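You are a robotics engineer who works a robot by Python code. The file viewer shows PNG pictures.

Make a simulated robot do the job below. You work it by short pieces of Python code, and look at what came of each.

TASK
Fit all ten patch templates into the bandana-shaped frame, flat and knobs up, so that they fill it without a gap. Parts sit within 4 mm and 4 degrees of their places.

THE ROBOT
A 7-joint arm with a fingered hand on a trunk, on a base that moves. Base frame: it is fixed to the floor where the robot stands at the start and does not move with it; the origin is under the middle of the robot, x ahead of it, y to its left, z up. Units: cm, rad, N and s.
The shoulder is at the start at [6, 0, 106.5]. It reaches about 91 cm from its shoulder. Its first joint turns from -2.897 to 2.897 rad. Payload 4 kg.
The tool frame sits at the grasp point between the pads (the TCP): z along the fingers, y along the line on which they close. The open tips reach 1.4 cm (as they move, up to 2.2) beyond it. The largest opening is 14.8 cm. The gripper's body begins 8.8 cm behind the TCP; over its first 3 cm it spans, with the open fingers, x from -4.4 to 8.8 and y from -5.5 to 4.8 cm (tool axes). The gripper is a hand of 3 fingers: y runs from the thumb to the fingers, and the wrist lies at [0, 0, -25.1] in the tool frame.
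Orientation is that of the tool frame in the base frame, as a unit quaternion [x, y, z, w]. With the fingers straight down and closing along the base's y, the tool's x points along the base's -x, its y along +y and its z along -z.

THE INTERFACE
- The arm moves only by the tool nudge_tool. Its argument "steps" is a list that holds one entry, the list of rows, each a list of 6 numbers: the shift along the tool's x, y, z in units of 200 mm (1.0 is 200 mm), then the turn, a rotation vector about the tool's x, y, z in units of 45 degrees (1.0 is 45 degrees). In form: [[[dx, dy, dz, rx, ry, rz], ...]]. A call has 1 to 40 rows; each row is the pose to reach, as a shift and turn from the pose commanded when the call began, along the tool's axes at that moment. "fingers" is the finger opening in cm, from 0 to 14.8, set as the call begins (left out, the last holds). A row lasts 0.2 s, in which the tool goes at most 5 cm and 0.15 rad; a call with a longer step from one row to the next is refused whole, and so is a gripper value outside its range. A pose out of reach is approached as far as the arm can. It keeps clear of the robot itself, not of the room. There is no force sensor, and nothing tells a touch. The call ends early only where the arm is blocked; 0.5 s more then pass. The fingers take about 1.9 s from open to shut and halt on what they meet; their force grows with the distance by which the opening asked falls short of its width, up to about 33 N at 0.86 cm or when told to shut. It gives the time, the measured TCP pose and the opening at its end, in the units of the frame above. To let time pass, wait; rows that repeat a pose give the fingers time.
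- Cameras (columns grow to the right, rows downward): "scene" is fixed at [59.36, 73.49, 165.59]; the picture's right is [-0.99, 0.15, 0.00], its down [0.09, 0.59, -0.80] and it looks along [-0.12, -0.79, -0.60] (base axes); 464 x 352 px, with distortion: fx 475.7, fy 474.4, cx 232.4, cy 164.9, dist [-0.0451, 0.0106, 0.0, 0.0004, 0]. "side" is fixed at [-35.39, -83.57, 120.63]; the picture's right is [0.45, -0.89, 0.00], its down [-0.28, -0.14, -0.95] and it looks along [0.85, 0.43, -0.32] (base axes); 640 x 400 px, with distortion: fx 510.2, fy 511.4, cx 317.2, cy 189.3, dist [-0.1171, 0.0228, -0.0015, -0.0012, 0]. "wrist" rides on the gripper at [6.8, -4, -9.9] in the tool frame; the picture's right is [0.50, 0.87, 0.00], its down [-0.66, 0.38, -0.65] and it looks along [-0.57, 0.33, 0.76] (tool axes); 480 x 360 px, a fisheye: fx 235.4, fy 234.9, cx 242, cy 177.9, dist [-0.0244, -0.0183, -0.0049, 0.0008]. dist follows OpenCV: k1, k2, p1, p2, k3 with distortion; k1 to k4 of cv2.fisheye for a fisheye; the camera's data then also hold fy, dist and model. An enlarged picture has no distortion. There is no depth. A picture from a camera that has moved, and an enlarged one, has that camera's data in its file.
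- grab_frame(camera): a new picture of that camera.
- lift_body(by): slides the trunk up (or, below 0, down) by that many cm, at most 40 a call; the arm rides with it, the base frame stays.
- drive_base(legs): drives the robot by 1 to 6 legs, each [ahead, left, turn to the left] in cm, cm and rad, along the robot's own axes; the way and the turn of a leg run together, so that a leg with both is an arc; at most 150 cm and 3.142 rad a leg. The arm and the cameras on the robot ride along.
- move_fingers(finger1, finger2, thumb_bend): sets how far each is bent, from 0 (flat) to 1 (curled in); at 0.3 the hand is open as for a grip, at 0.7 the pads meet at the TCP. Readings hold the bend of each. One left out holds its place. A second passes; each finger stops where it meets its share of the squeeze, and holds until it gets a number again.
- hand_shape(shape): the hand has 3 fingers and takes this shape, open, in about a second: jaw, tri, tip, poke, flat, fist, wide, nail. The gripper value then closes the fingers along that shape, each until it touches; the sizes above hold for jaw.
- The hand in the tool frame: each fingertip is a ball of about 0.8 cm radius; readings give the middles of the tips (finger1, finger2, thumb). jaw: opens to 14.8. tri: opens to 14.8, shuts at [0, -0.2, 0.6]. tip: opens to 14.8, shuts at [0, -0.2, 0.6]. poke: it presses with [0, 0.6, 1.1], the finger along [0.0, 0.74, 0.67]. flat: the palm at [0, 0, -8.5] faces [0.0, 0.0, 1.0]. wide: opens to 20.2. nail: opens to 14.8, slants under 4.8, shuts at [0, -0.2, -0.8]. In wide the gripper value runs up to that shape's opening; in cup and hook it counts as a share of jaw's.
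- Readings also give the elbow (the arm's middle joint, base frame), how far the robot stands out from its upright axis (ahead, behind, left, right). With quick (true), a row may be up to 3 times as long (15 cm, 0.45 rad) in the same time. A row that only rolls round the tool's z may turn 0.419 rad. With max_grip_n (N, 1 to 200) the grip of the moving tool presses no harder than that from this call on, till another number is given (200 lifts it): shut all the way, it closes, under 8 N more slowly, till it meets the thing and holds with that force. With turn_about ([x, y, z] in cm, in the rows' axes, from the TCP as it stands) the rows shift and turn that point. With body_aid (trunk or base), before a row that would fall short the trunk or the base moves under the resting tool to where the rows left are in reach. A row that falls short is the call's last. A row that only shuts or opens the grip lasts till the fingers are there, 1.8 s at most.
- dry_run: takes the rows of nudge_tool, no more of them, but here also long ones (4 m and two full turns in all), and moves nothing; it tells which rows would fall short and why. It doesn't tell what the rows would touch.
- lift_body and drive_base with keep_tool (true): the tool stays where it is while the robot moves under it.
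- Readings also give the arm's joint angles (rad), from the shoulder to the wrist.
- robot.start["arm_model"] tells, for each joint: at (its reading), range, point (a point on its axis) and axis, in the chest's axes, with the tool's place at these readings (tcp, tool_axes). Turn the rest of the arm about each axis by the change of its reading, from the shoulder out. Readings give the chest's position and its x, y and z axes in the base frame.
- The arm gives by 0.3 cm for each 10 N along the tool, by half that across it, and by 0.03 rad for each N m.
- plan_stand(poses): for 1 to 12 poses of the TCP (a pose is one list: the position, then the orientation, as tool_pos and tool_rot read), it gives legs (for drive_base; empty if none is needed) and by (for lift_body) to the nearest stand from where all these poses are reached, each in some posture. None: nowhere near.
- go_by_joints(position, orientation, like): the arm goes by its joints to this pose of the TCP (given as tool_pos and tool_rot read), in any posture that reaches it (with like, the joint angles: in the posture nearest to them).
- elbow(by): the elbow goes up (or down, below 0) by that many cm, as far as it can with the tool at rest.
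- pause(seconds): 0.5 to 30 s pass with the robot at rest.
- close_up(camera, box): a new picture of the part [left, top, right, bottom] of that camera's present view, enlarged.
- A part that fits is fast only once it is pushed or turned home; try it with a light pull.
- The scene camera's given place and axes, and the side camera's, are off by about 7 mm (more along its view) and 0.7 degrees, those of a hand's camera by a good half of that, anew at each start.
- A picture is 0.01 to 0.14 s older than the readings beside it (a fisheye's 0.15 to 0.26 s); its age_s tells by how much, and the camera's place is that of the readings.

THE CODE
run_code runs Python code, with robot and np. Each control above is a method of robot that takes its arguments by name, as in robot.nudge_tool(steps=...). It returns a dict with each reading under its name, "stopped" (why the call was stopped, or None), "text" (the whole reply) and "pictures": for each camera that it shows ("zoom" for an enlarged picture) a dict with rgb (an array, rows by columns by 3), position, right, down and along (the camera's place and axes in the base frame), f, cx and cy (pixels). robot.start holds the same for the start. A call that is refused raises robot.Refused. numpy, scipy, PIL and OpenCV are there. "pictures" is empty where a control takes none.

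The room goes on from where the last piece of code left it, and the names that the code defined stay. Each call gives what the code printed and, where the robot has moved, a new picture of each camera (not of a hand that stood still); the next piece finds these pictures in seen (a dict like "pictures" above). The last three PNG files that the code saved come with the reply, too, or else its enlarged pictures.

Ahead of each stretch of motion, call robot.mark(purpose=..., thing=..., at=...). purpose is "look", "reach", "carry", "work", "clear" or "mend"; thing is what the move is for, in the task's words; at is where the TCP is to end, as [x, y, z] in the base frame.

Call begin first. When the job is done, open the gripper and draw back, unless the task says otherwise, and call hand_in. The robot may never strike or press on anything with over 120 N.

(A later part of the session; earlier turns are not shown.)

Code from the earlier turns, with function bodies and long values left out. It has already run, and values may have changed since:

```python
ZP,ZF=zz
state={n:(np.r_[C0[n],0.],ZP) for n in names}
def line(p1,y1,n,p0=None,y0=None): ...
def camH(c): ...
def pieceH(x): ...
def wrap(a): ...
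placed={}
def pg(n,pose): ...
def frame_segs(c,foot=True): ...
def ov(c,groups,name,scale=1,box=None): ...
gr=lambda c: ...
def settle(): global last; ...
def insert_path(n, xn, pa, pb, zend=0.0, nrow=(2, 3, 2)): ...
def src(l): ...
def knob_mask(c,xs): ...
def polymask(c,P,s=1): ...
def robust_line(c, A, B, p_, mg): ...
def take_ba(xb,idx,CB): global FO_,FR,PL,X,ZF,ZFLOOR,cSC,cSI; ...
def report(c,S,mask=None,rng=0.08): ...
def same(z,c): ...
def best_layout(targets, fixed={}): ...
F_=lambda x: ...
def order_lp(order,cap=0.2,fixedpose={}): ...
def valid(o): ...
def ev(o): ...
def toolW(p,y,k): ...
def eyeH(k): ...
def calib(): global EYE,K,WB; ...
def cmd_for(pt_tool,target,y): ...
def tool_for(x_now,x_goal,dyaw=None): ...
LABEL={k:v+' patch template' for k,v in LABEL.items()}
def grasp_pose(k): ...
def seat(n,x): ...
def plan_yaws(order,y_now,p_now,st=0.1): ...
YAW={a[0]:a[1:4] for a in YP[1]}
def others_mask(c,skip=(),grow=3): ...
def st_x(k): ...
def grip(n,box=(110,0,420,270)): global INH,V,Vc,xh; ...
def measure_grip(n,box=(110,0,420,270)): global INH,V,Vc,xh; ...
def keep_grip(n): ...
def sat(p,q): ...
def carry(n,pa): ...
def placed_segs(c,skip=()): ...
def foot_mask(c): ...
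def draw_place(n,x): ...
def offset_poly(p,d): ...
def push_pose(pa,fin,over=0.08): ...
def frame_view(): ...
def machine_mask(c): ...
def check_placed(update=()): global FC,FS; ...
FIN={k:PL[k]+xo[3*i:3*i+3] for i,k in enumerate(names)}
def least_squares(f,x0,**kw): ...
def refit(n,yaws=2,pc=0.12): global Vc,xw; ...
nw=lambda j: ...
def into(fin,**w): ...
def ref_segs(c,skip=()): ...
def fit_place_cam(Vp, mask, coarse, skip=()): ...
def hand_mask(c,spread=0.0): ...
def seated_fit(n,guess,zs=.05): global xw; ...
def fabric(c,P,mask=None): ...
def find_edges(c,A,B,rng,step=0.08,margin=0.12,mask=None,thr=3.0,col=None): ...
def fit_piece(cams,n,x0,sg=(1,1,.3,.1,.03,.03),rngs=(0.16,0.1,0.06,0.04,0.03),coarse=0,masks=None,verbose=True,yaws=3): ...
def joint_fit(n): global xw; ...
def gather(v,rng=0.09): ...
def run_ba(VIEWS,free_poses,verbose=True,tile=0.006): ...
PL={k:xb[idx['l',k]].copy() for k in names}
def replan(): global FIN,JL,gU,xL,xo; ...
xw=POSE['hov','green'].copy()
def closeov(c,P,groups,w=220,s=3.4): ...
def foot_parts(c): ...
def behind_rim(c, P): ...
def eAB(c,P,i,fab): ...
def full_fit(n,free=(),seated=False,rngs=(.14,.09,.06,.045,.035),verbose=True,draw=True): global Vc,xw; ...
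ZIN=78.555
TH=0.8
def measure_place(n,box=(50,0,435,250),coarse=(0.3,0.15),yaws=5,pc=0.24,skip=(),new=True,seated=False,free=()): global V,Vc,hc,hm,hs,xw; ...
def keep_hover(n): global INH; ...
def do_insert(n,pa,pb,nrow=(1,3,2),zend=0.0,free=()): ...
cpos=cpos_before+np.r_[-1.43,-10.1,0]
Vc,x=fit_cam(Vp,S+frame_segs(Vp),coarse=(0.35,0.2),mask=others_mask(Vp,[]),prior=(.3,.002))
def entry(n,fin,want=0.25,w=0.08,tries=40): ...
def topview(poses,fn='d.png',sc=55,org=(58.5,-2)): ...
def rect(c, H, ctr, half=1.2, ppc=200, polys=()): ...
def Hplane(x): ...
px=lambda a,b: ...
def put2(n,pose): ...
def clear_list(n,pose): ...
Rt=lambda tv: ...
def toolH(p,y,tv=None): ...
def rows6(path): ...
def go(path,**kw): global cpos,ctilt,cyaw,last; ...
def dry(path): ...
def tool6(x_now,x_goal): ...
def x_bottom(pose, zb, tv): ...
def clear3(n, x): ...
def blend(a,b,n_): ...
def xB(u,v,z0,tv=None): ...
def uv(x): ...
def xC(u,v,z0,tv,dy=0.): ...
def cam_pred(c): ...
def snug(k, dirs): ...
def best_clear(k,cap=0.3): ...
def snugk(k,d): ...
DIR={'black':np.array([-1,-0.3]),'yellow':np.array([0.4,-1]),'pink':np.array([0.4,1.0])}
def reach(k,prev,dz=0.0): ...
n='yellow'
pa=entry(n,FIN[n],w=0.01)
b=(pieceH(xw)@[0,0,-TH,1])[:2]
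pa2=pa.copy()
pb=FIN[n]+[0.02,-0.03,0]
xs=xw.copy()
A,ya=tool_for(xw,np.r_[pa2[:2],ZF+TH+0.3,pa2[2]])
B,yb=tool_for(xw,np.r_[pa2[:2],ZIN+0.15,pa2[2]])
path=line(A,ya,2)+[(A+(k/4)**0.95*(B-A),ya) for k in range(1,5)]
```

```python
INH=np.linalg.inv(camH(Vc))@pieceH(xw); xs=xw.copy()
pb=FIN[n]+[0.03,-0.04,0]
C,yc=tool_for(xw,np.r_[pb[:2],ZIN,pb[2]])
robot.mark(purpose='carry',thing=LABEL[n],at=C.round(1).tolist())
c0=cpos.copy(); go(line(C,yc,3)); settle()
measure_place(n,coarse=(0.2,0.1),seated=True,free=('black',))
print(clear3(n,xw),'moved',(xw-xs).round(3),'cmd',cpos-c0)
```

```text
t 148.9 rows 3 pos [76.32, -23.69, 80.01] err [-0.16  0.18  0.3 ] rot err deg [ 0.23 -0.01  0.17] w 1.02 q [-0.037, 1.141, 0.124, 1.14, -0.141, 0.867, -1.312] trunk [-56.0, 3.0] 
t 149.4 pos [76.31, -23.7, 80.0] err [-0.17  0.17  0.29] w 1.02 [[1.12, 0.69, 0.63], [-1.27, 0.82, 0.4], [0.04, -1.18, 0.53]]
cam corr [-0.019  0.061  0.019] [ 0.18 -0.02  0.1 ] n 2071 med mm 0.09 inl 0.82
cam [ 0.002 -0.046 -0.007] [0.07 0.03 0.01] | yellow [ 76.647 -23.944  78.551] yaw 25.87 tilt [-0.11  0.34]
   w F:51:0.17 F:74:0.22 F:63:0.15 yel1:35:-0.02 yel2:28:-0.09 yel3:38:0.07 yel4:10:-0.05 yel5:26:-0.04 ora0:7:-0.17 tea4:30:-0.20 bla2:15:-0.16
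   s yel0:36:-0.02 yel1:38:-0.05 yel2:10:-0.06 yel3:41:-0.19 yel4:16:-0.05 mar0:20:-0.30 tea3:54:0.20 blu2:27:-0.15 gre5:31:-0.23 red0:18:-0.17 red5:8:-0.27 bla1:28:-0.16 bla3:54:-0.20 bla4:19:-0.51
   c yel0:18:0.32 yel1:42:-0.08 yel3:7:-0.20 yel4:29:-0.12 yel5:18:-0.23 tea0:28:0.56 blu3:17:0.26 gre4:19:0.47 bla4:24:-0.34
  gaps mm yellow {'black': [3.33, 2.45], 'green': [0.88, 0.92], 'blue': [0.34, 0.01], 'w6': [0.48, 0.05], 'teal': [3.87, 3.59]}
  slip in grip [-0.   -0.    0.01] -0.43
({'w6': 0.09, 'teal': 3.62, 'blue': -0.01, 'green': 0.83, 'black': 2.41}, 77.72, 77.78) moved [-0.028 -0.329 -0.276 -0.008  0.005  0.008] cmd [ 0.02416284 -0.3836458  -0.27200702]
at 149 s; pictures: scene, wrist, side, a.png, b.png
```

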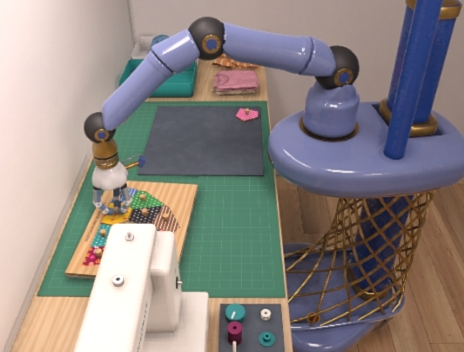

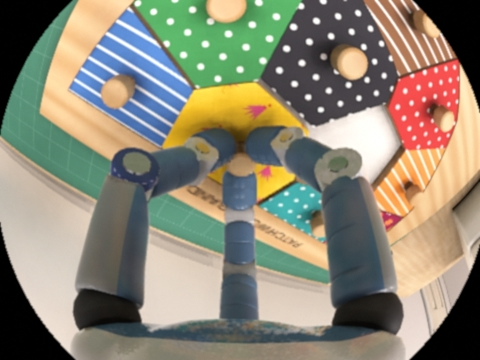

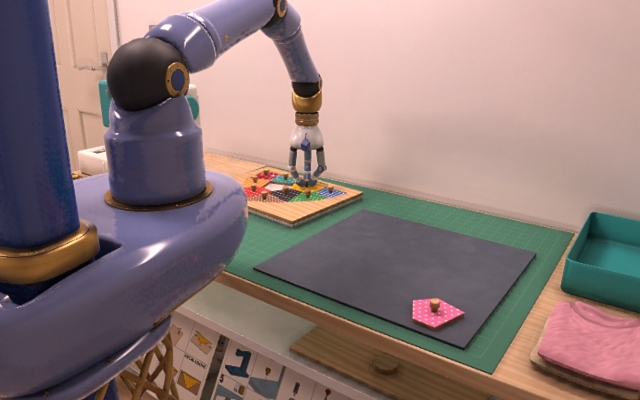

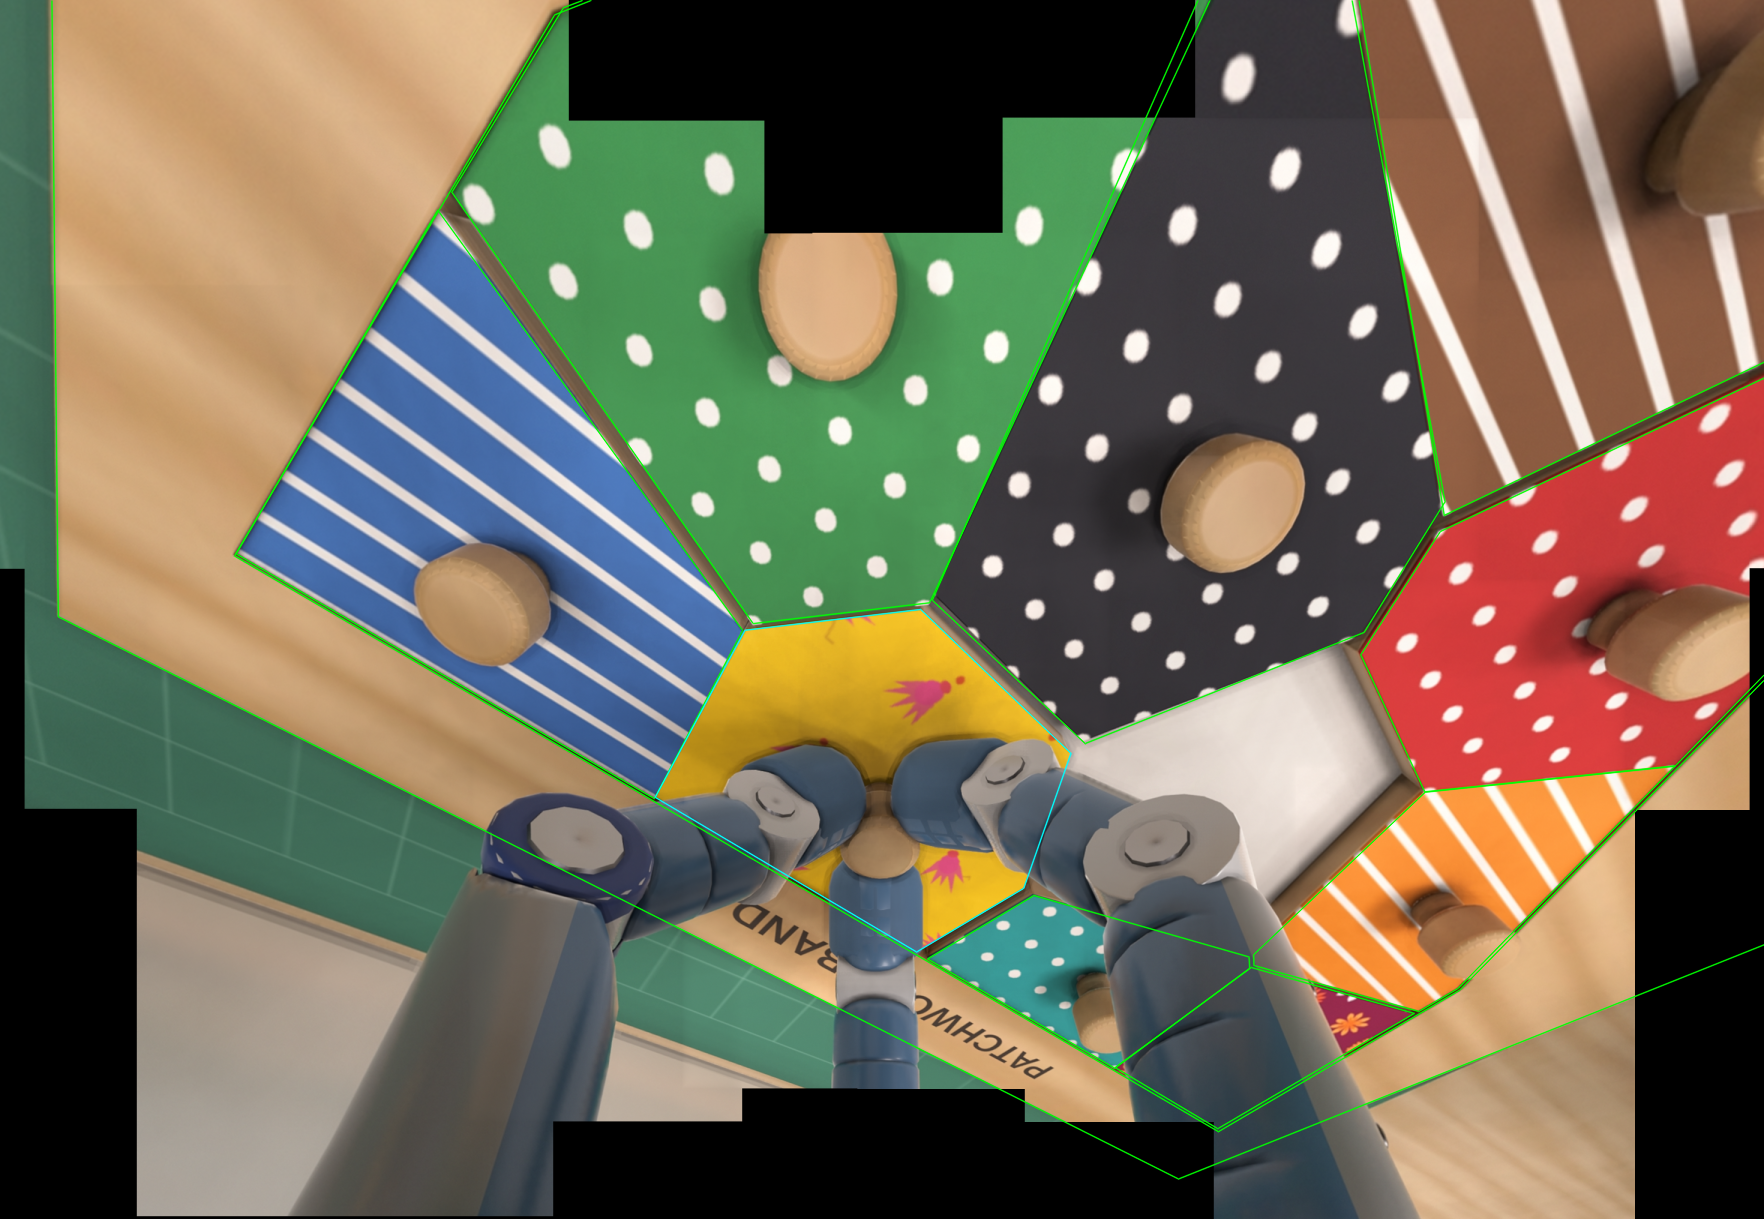

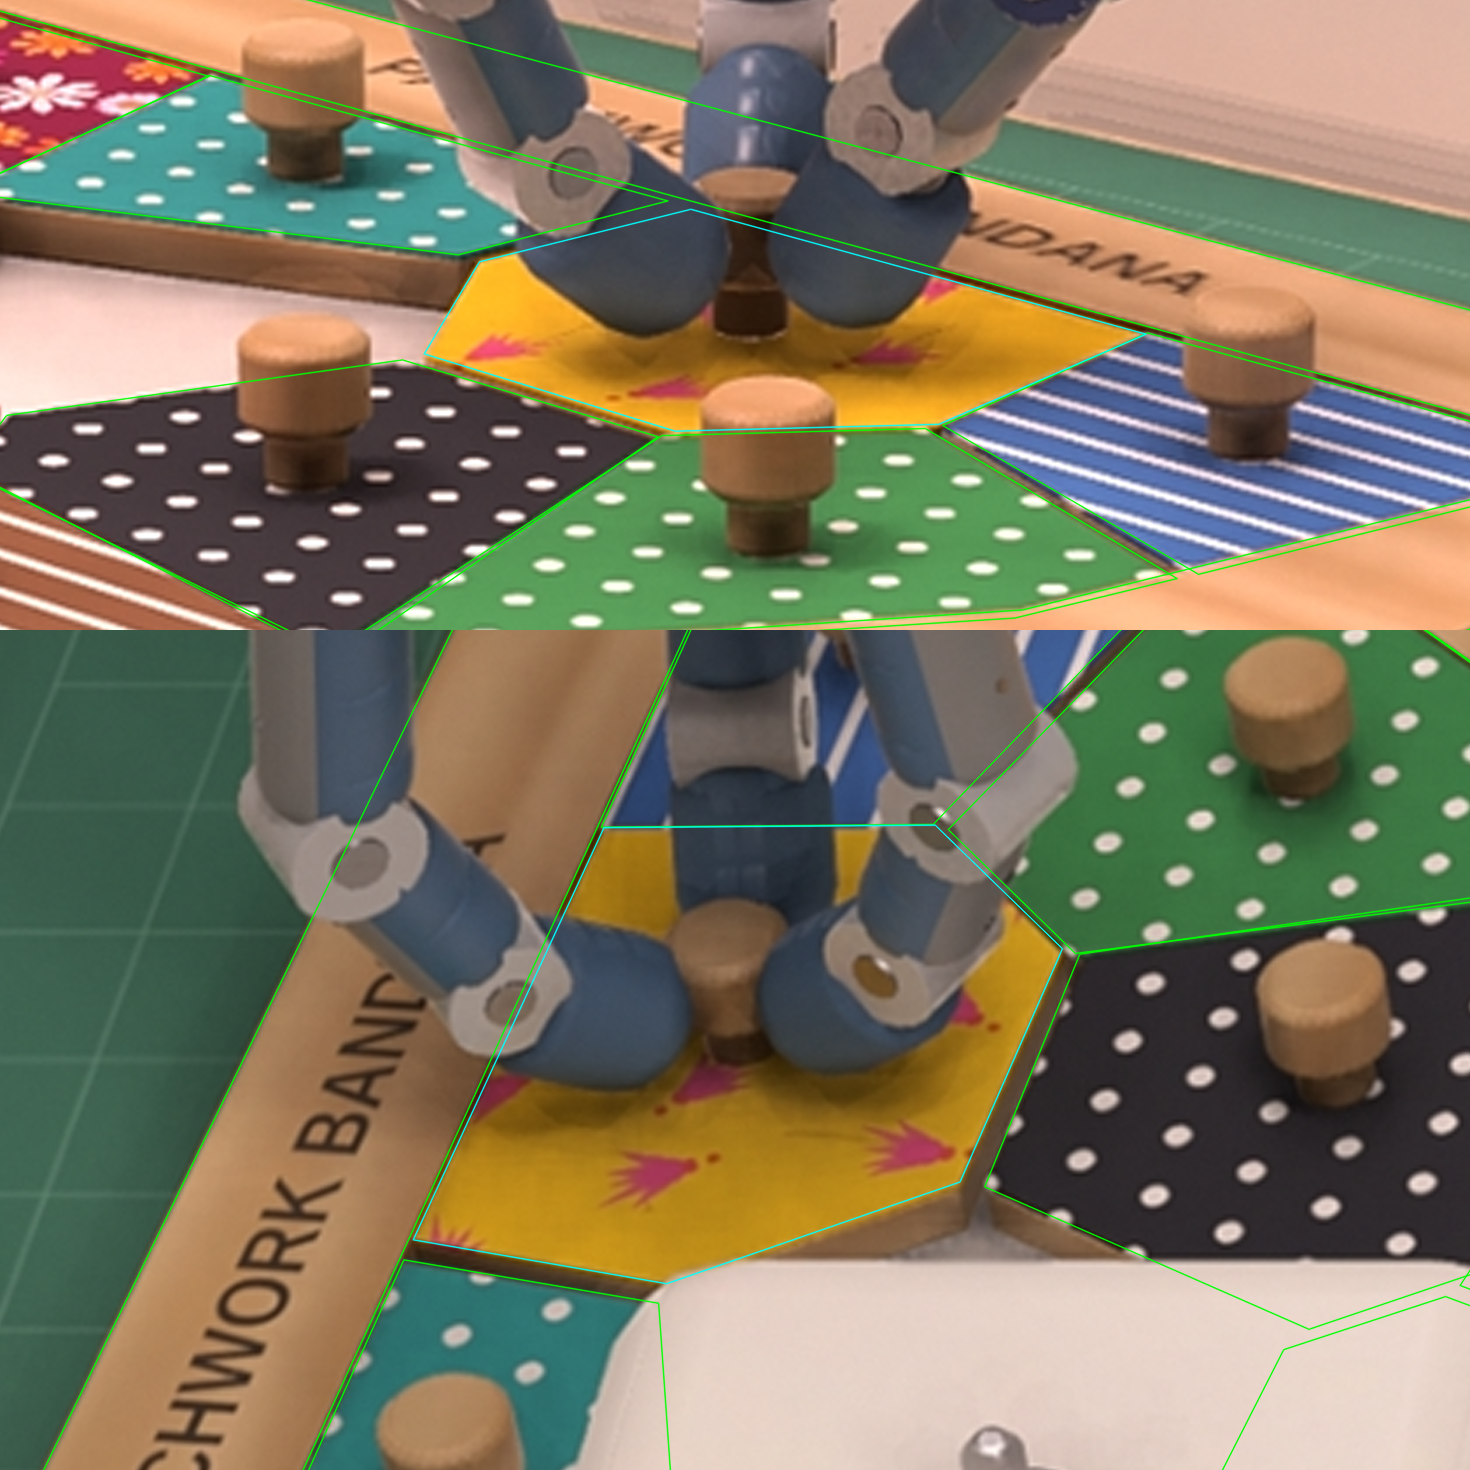

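```python
seat(n,xw); YAW['pink']=(-0.85,2.16,1.31)
prev=n; n='pink'; r=reach(n,prev,dz=0.03)
check_placed()
```

```text
dry: every row is in reach
t 150.8 rows 1 pos [76.36, -23.74, 79.82] err [-0.12  0.13  0.11] rot err deg [ 0.23 -0.01  0.17] w 3.35 q [-0.037, 1.143, 0.124, 1.14, -0.141, 0.866, -1.312] trunk [-56.0, 3.0] 
t 156.1 rows 24 pos [32.8, -68.88, 79.67] err [-0.08  0.06 -0.01] rot err deg [0.15 0.06 0.29] w 3.35 q [1.204, 0.794, 0.003, 1.965, -0.005, 0.384, -1.923] trunk [-56.0, 3.0] 
maroon xyz [80.231 -9.168 78.555] yaw 77.24 tilt [ 0. -0.] e0:25:-0.01 e1:11:0.01 e2:18:0.01 e3:18:0.33 | e0:21:-0.30 e1:20:0.04 e2:20:-0.15
    moved mm [-0.22 -0.07] -0.29
orange xyz [73.508 -9.907 78.555] yaw -46.97 tilt [ 0. -0.] e0:6:-0.04 e1:45:0.73 e2:13:0.01 e3:30:0.02 e5:29:0.03 | 
    moved mm [-0.13 -0.4 ] -0.21
teal xyz [ 79.631 -15.795  78.553] yaw 170.14 tilt [0. 0.] e0:62:-0.10 e1:48:-0.05 e3:70:0.03 e4:31:0.07 | e0:56:0.37 e1:32:0.12 e4:21:0.01
    moved mm [0.36 0.05] -0.21
blue xyz [ 75.173 -31.516  78.556] yaw 145.94 tilt [-0.  0.] e0:20:0.11 e1:31:0.09 e2:44:0.02 | e1:33:0.51 e2:43:-0.00 e3:45:0.11
    moved mm [-0.38 -0.18] -0.14
green xyz [ 69.486 -27.924  78.556] yaw -77.37 tilt [-0.01 -0.  ] e0:11:0.24 e1:77:0.03 e5:59:0.01 | e0:22:0.43 e1:65:0.29 e3:86:0.11 e4:24:0.45 e5:63:0.12
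    moved mm [-0.26  0.  ] -0.02
red xyz [ 67.357 -13.527  78.555] yaw 145.15 tilt [-0.  0.] e0:21:-0.00 e1:50:-0.02 e2:25:-0.03 e5:28:-0.01 | 
    moved mm [-0.11 -0.06] -0.23
brown xyz [ 63.675 -19.127  78.555] yaw -145.04 tilt [ 0. -0.] e0:23:0.01 e2:13:0.05 e3:6:0.06 e4:56:-0.02 | e0:8:0.51 e1:10:-0.01 e2:66:-0.04 e3:18:0.13 e4:56:-0.01
    moved mm [-0.16 -0.38] 0.09
black xyz [ 69.166 -21.901  78.554] yaw 175.46 tilt [-0.    0.01] e0:50:-0.26 e1:34:-0.33 e2:13:-0.17 e3:70:-0.02 e4:85:0.02 | e0:36:-0.31 e1:13:-0.03 e3:55:-0.09 e4:59:-0.23
    moved mm [0.2  0.53] -0.97
yellow xyz [ 76.641 -23.921  78.552] yaw 25.72 tilt [0.01 0.  ] e0:45:-0.16 e1:47:0.02 e2:10:0.07 e3:51:0.14 e4:47:-0.04 e5:37:0.03 | e0:22:0.11 e1:52:-0.04 e2:38:-0.18 e3:52:-0.05 e4:73:-0.09 e5:22:0.00
    moved mm [-0.06  0.23] -0.15
at 156 s; pictures: scene, wrist, side, b.png, c.png
```

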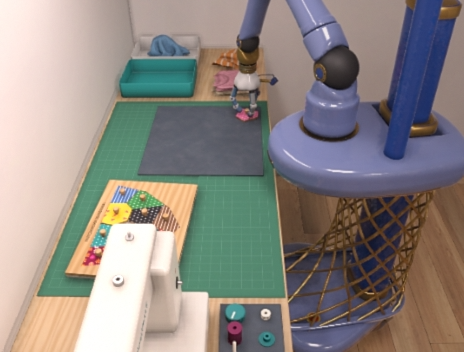

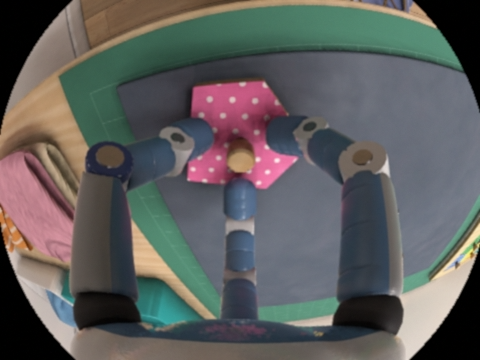

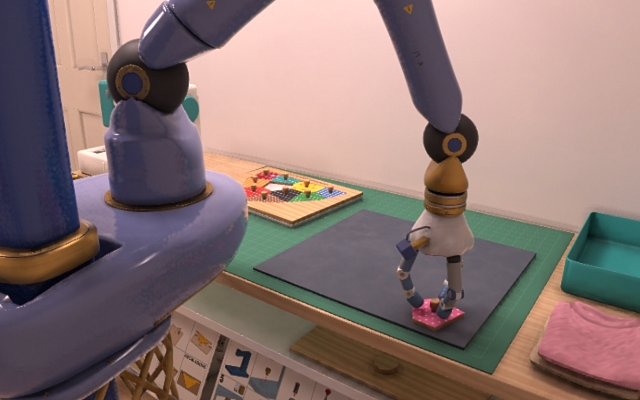

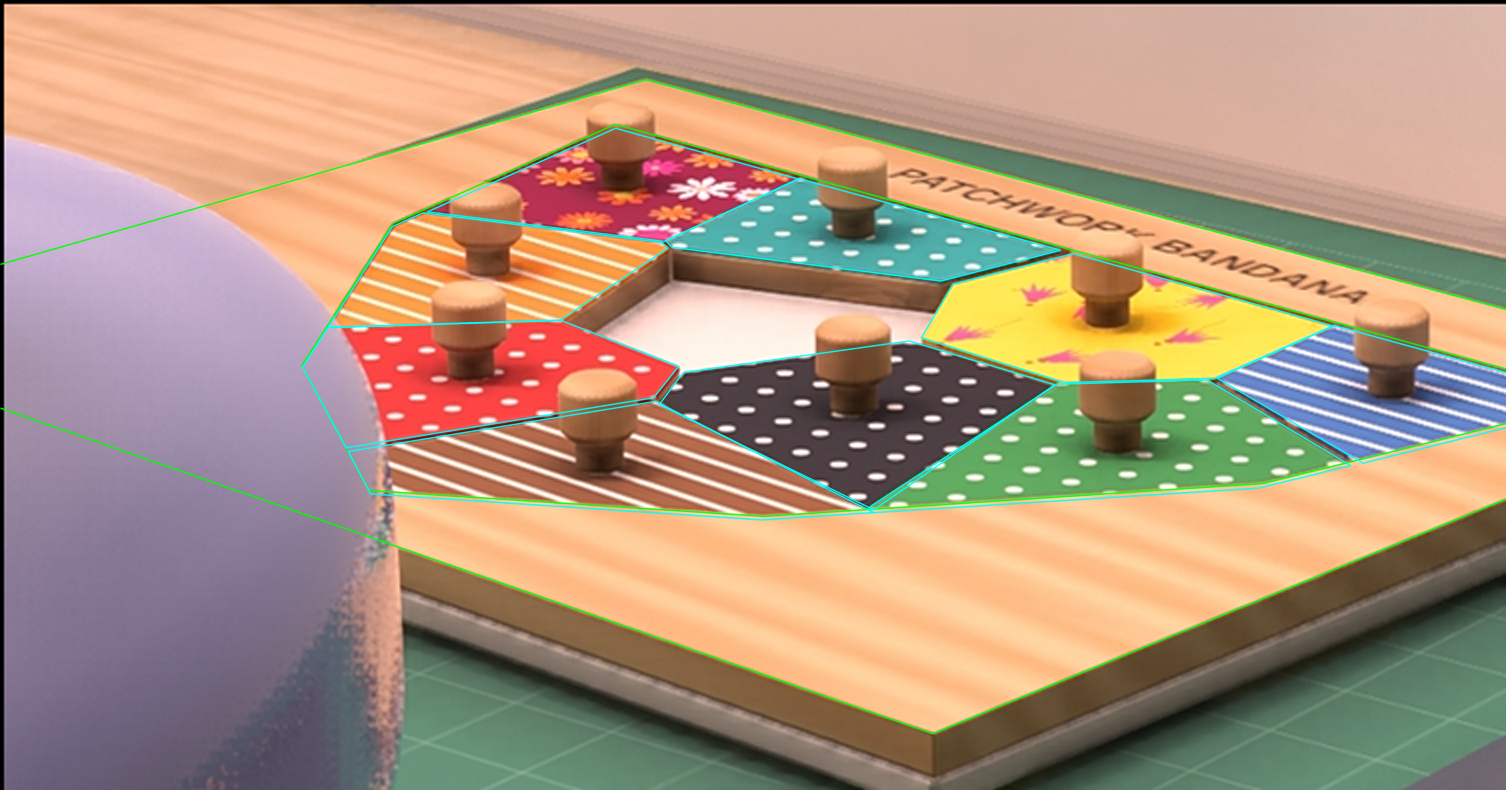

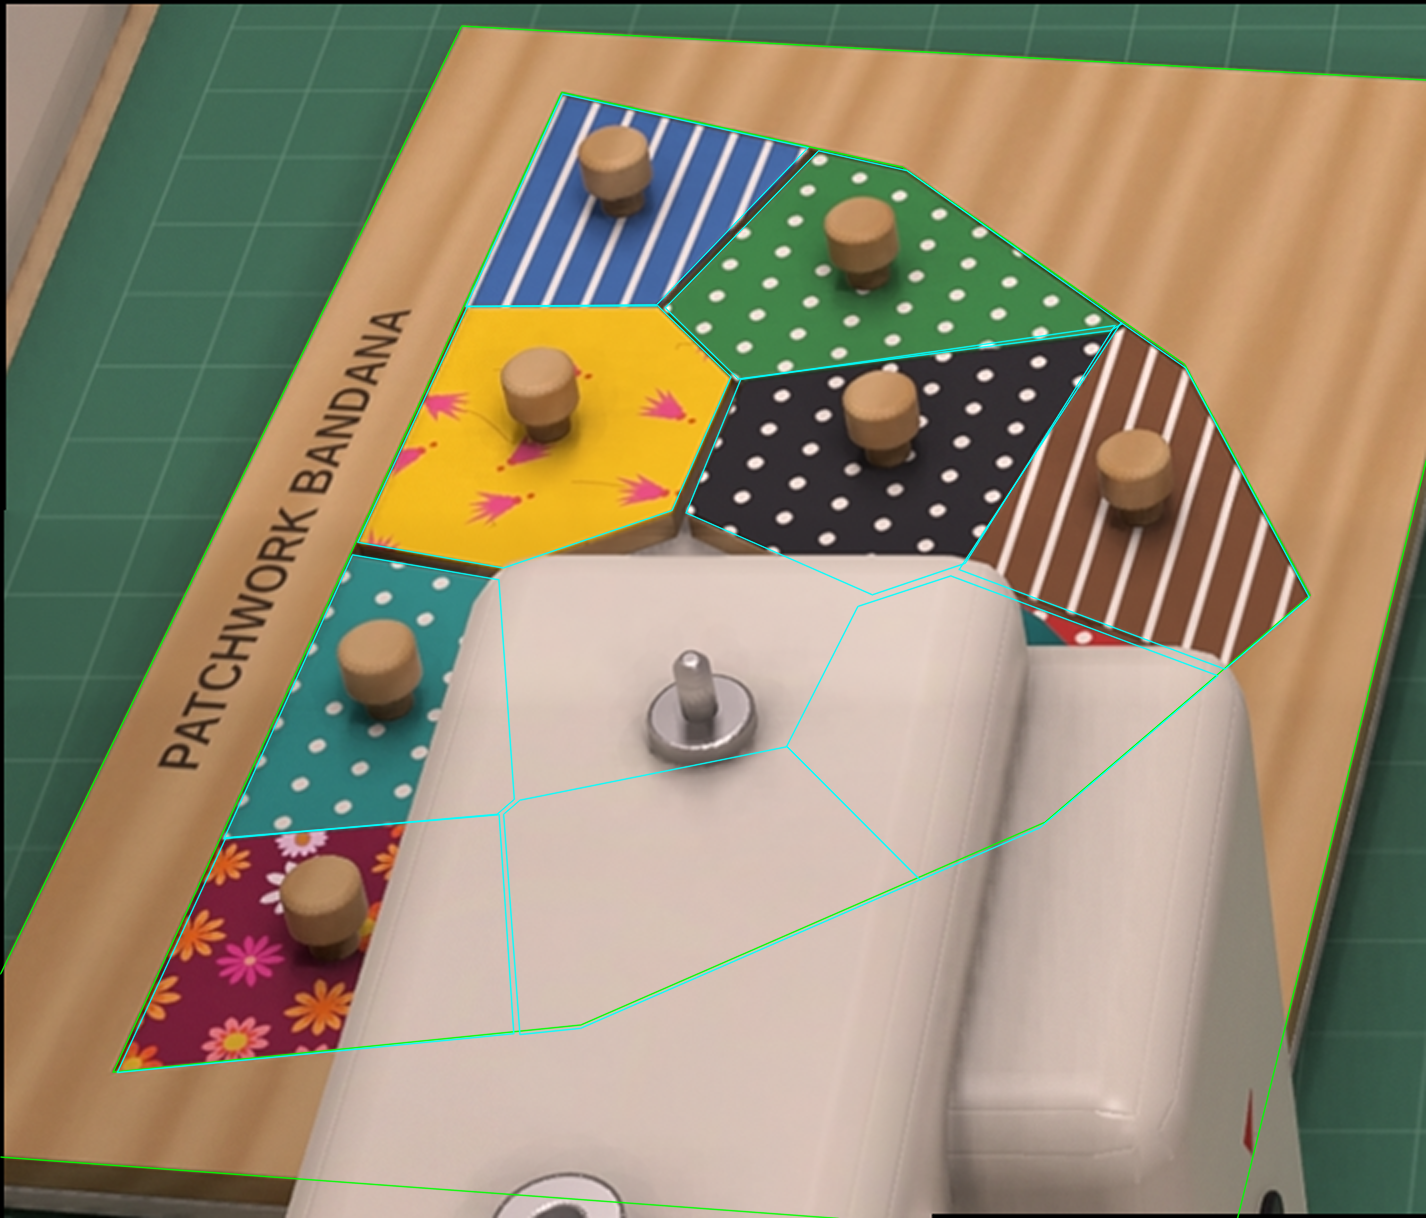

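```python
placed['black']=np.array([69.155,-21.925,placed['black'][2]-np.radians(0.8)]); state['black']=(placed['black'],ZIN)
grip(n,box=(60,0,420,290))
```

```text
t 157.7 rows 1 pos [32.8, -68.88, 79.66] err [-0.08  0.06 -0.02] rot err deg [0.15 0.06 0.29] w 1.34 q [1.204, 0.794, 0.003, 1.967, -0.005, 0.382, -1.923] trunk [-56.0, 3.0] 
[[1.08, 0.6, 0.5], [-1.2, 0.73, 0.47], [-0.02, -1.24, 0.5]]
numpy/_core/fromnumeric.py:3860: RuntimeWarning: Mean of empty slice.
  return _methods._mean(a, axis=axis, dtype=dtype,
numpy/_core/_methods.py:144: RuntimeWarning: invalid value encountered in scalar divide
  ret = ret.dtype.type(ret / rcount)
code31:71: RuntimeWarning: Mean of empty slice.
  if verbose: print('cam corr',x[:3].round(3),np.degrees(x[3:]).round(2),'n',len(s_.fun)-6,'med mm',(np.median(abs(s_.fun[6:]))*sc_*10).round(3),'inl',(abs(s_.fun[6:])<1.5).mean().round(2))
cam corr [0. 0. 0.] [0. 0. 0.] n 0 med mm nan inl nan
pink xyz [ 33.136 -69.326  78.192] yaw 1.72 tilt [-0.03 -0.14] e0:22:0.10 e1:36:-0.01 e2:29:0.11 e3:14:0.06 e4:18:0.10
moved by [ 0.07 -0.03] grip in tool [-0.11  0.07  1.84  1.  ]
at 158 s; pictures: scene, wrist, side, a.png
```

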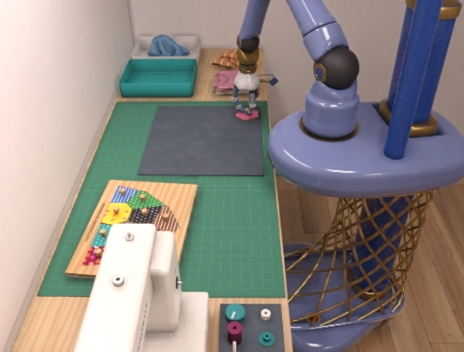

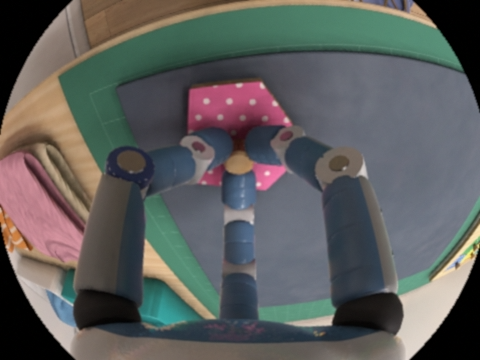

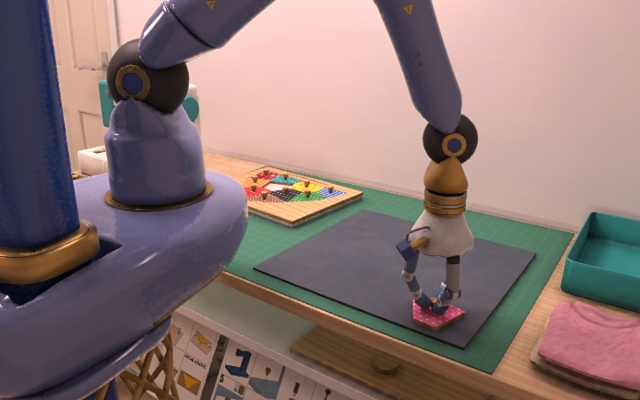

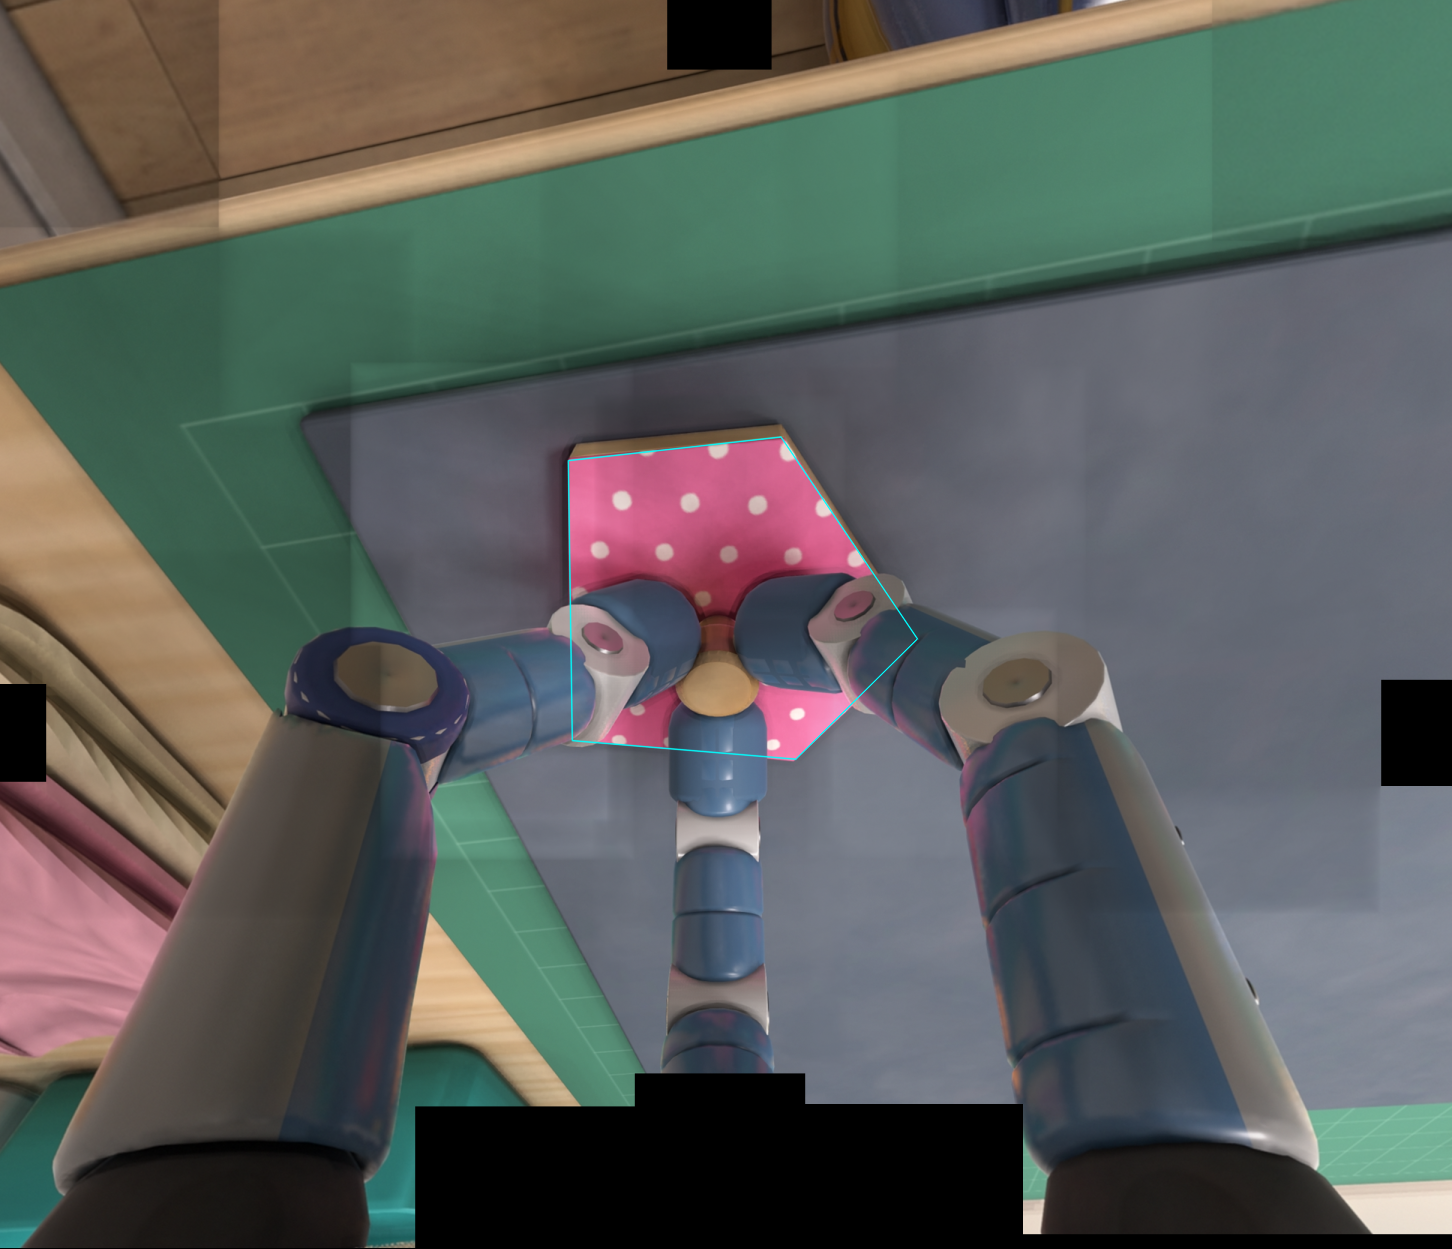

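```python
pa=entry(n,PL[n],w=0.01); pg(n,pa); FIN[n]=pa.copy(); carry(n,pa)
measure_place(n)
print(clear3(n,xw))
```

```text
entry offset mm [ 0.4 -0.9] turn 0.16 clearance mm 1.27
  gaps mm pink {'black': [2.06, 2.18], 'yellow': [1.27, 1.58], 'teal': [1.27, 1.27], 'orange': [2.47, 2.61], 'red': [1.27, 1.4]}
clearance (np.float64(1.64), 'teal')
dry: every row is in reach
t 163.1 rows 25 pos [73.69, -16.05, 81.7] err [-0.23  0.12  0.25] rot err deg [ 0.23 -0.12 -0.04] w 1.3 q [0.007, 1.114, 0.442, 1.237, -0.51, 0.895, -2.316] trunk [-56.0, 3.0] 
t 163.6 pos [73.68, -16.06, 81.71] err [-0.24  0.11  0.26] w 1.3 [[1.0, 0.63, 0.5], [-1.39, 0.7, 0.47], [-0.02, -1.24, 0.5]]
cam corr [-0.071  0.075  0.015] [-0.11 -0.04 -0.01] n 2262 med mm 0.062 inl 0.88
cam [ 0.02   0.005 -0.005] [0.02 0.04 0.06] | pink [ 73.861 -16.396  80.229] yaw 122.73 tilt [-0.21  0.47]
   w F:38:0.18 pin0:17:0.02 pin1:31:-0.01 pin2:23:0.09 pin3:13:0.01 pin4:21:-0.02 ora1:24:-0.18 tea0:46:0.24 red3:22:-0.15 red5:8:0.19 bla0:21:-0.21 bla1:26:-0.22 bla3:67:-0.16 bla4:40:-0.16
   s pin0:47:-0.04 pin1:31:-0.05 pin2:9:-0.04 pin3:26:-0.06 pin4:38:-0.01 ora1:29:0.56 ora2:8:-0.29 ora3:8:-0.17 tea4:23:-0.32 blu2:31:-0.18 gre0:10:0.20 red0:18:-0.30 red5:24:-0.34 bla0:37:-0.18 bla1:28:-0.15 bla3:52:-0.35 bla4:54:-0.44 yel1:37:-0.27 yel3:24:-0.29
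   c mar0:17:-0.30 tea0:51:0.42 tea4:18:-0.15 gre3:25:0.34 bla3:43:-0.24 bla4:26:-0.62 yel4:17:-0.24
    teal moved mm [ 0.26 -0.  ] 0.0
  gaps mm pink {'black': [3.22, 2.28], 'yellow': [4.09, 3.67], 'teal': [3.64, 2.39], 'orange': [0.68, -0.13], 'red': [-0.76, -1.26]}
  slip in grip [ 0.06 -0.01  0.14] -0.85
({}, 79.39, 79.47)
at 164 s; pictures: scene, wrist, side, a.png, b.png
```

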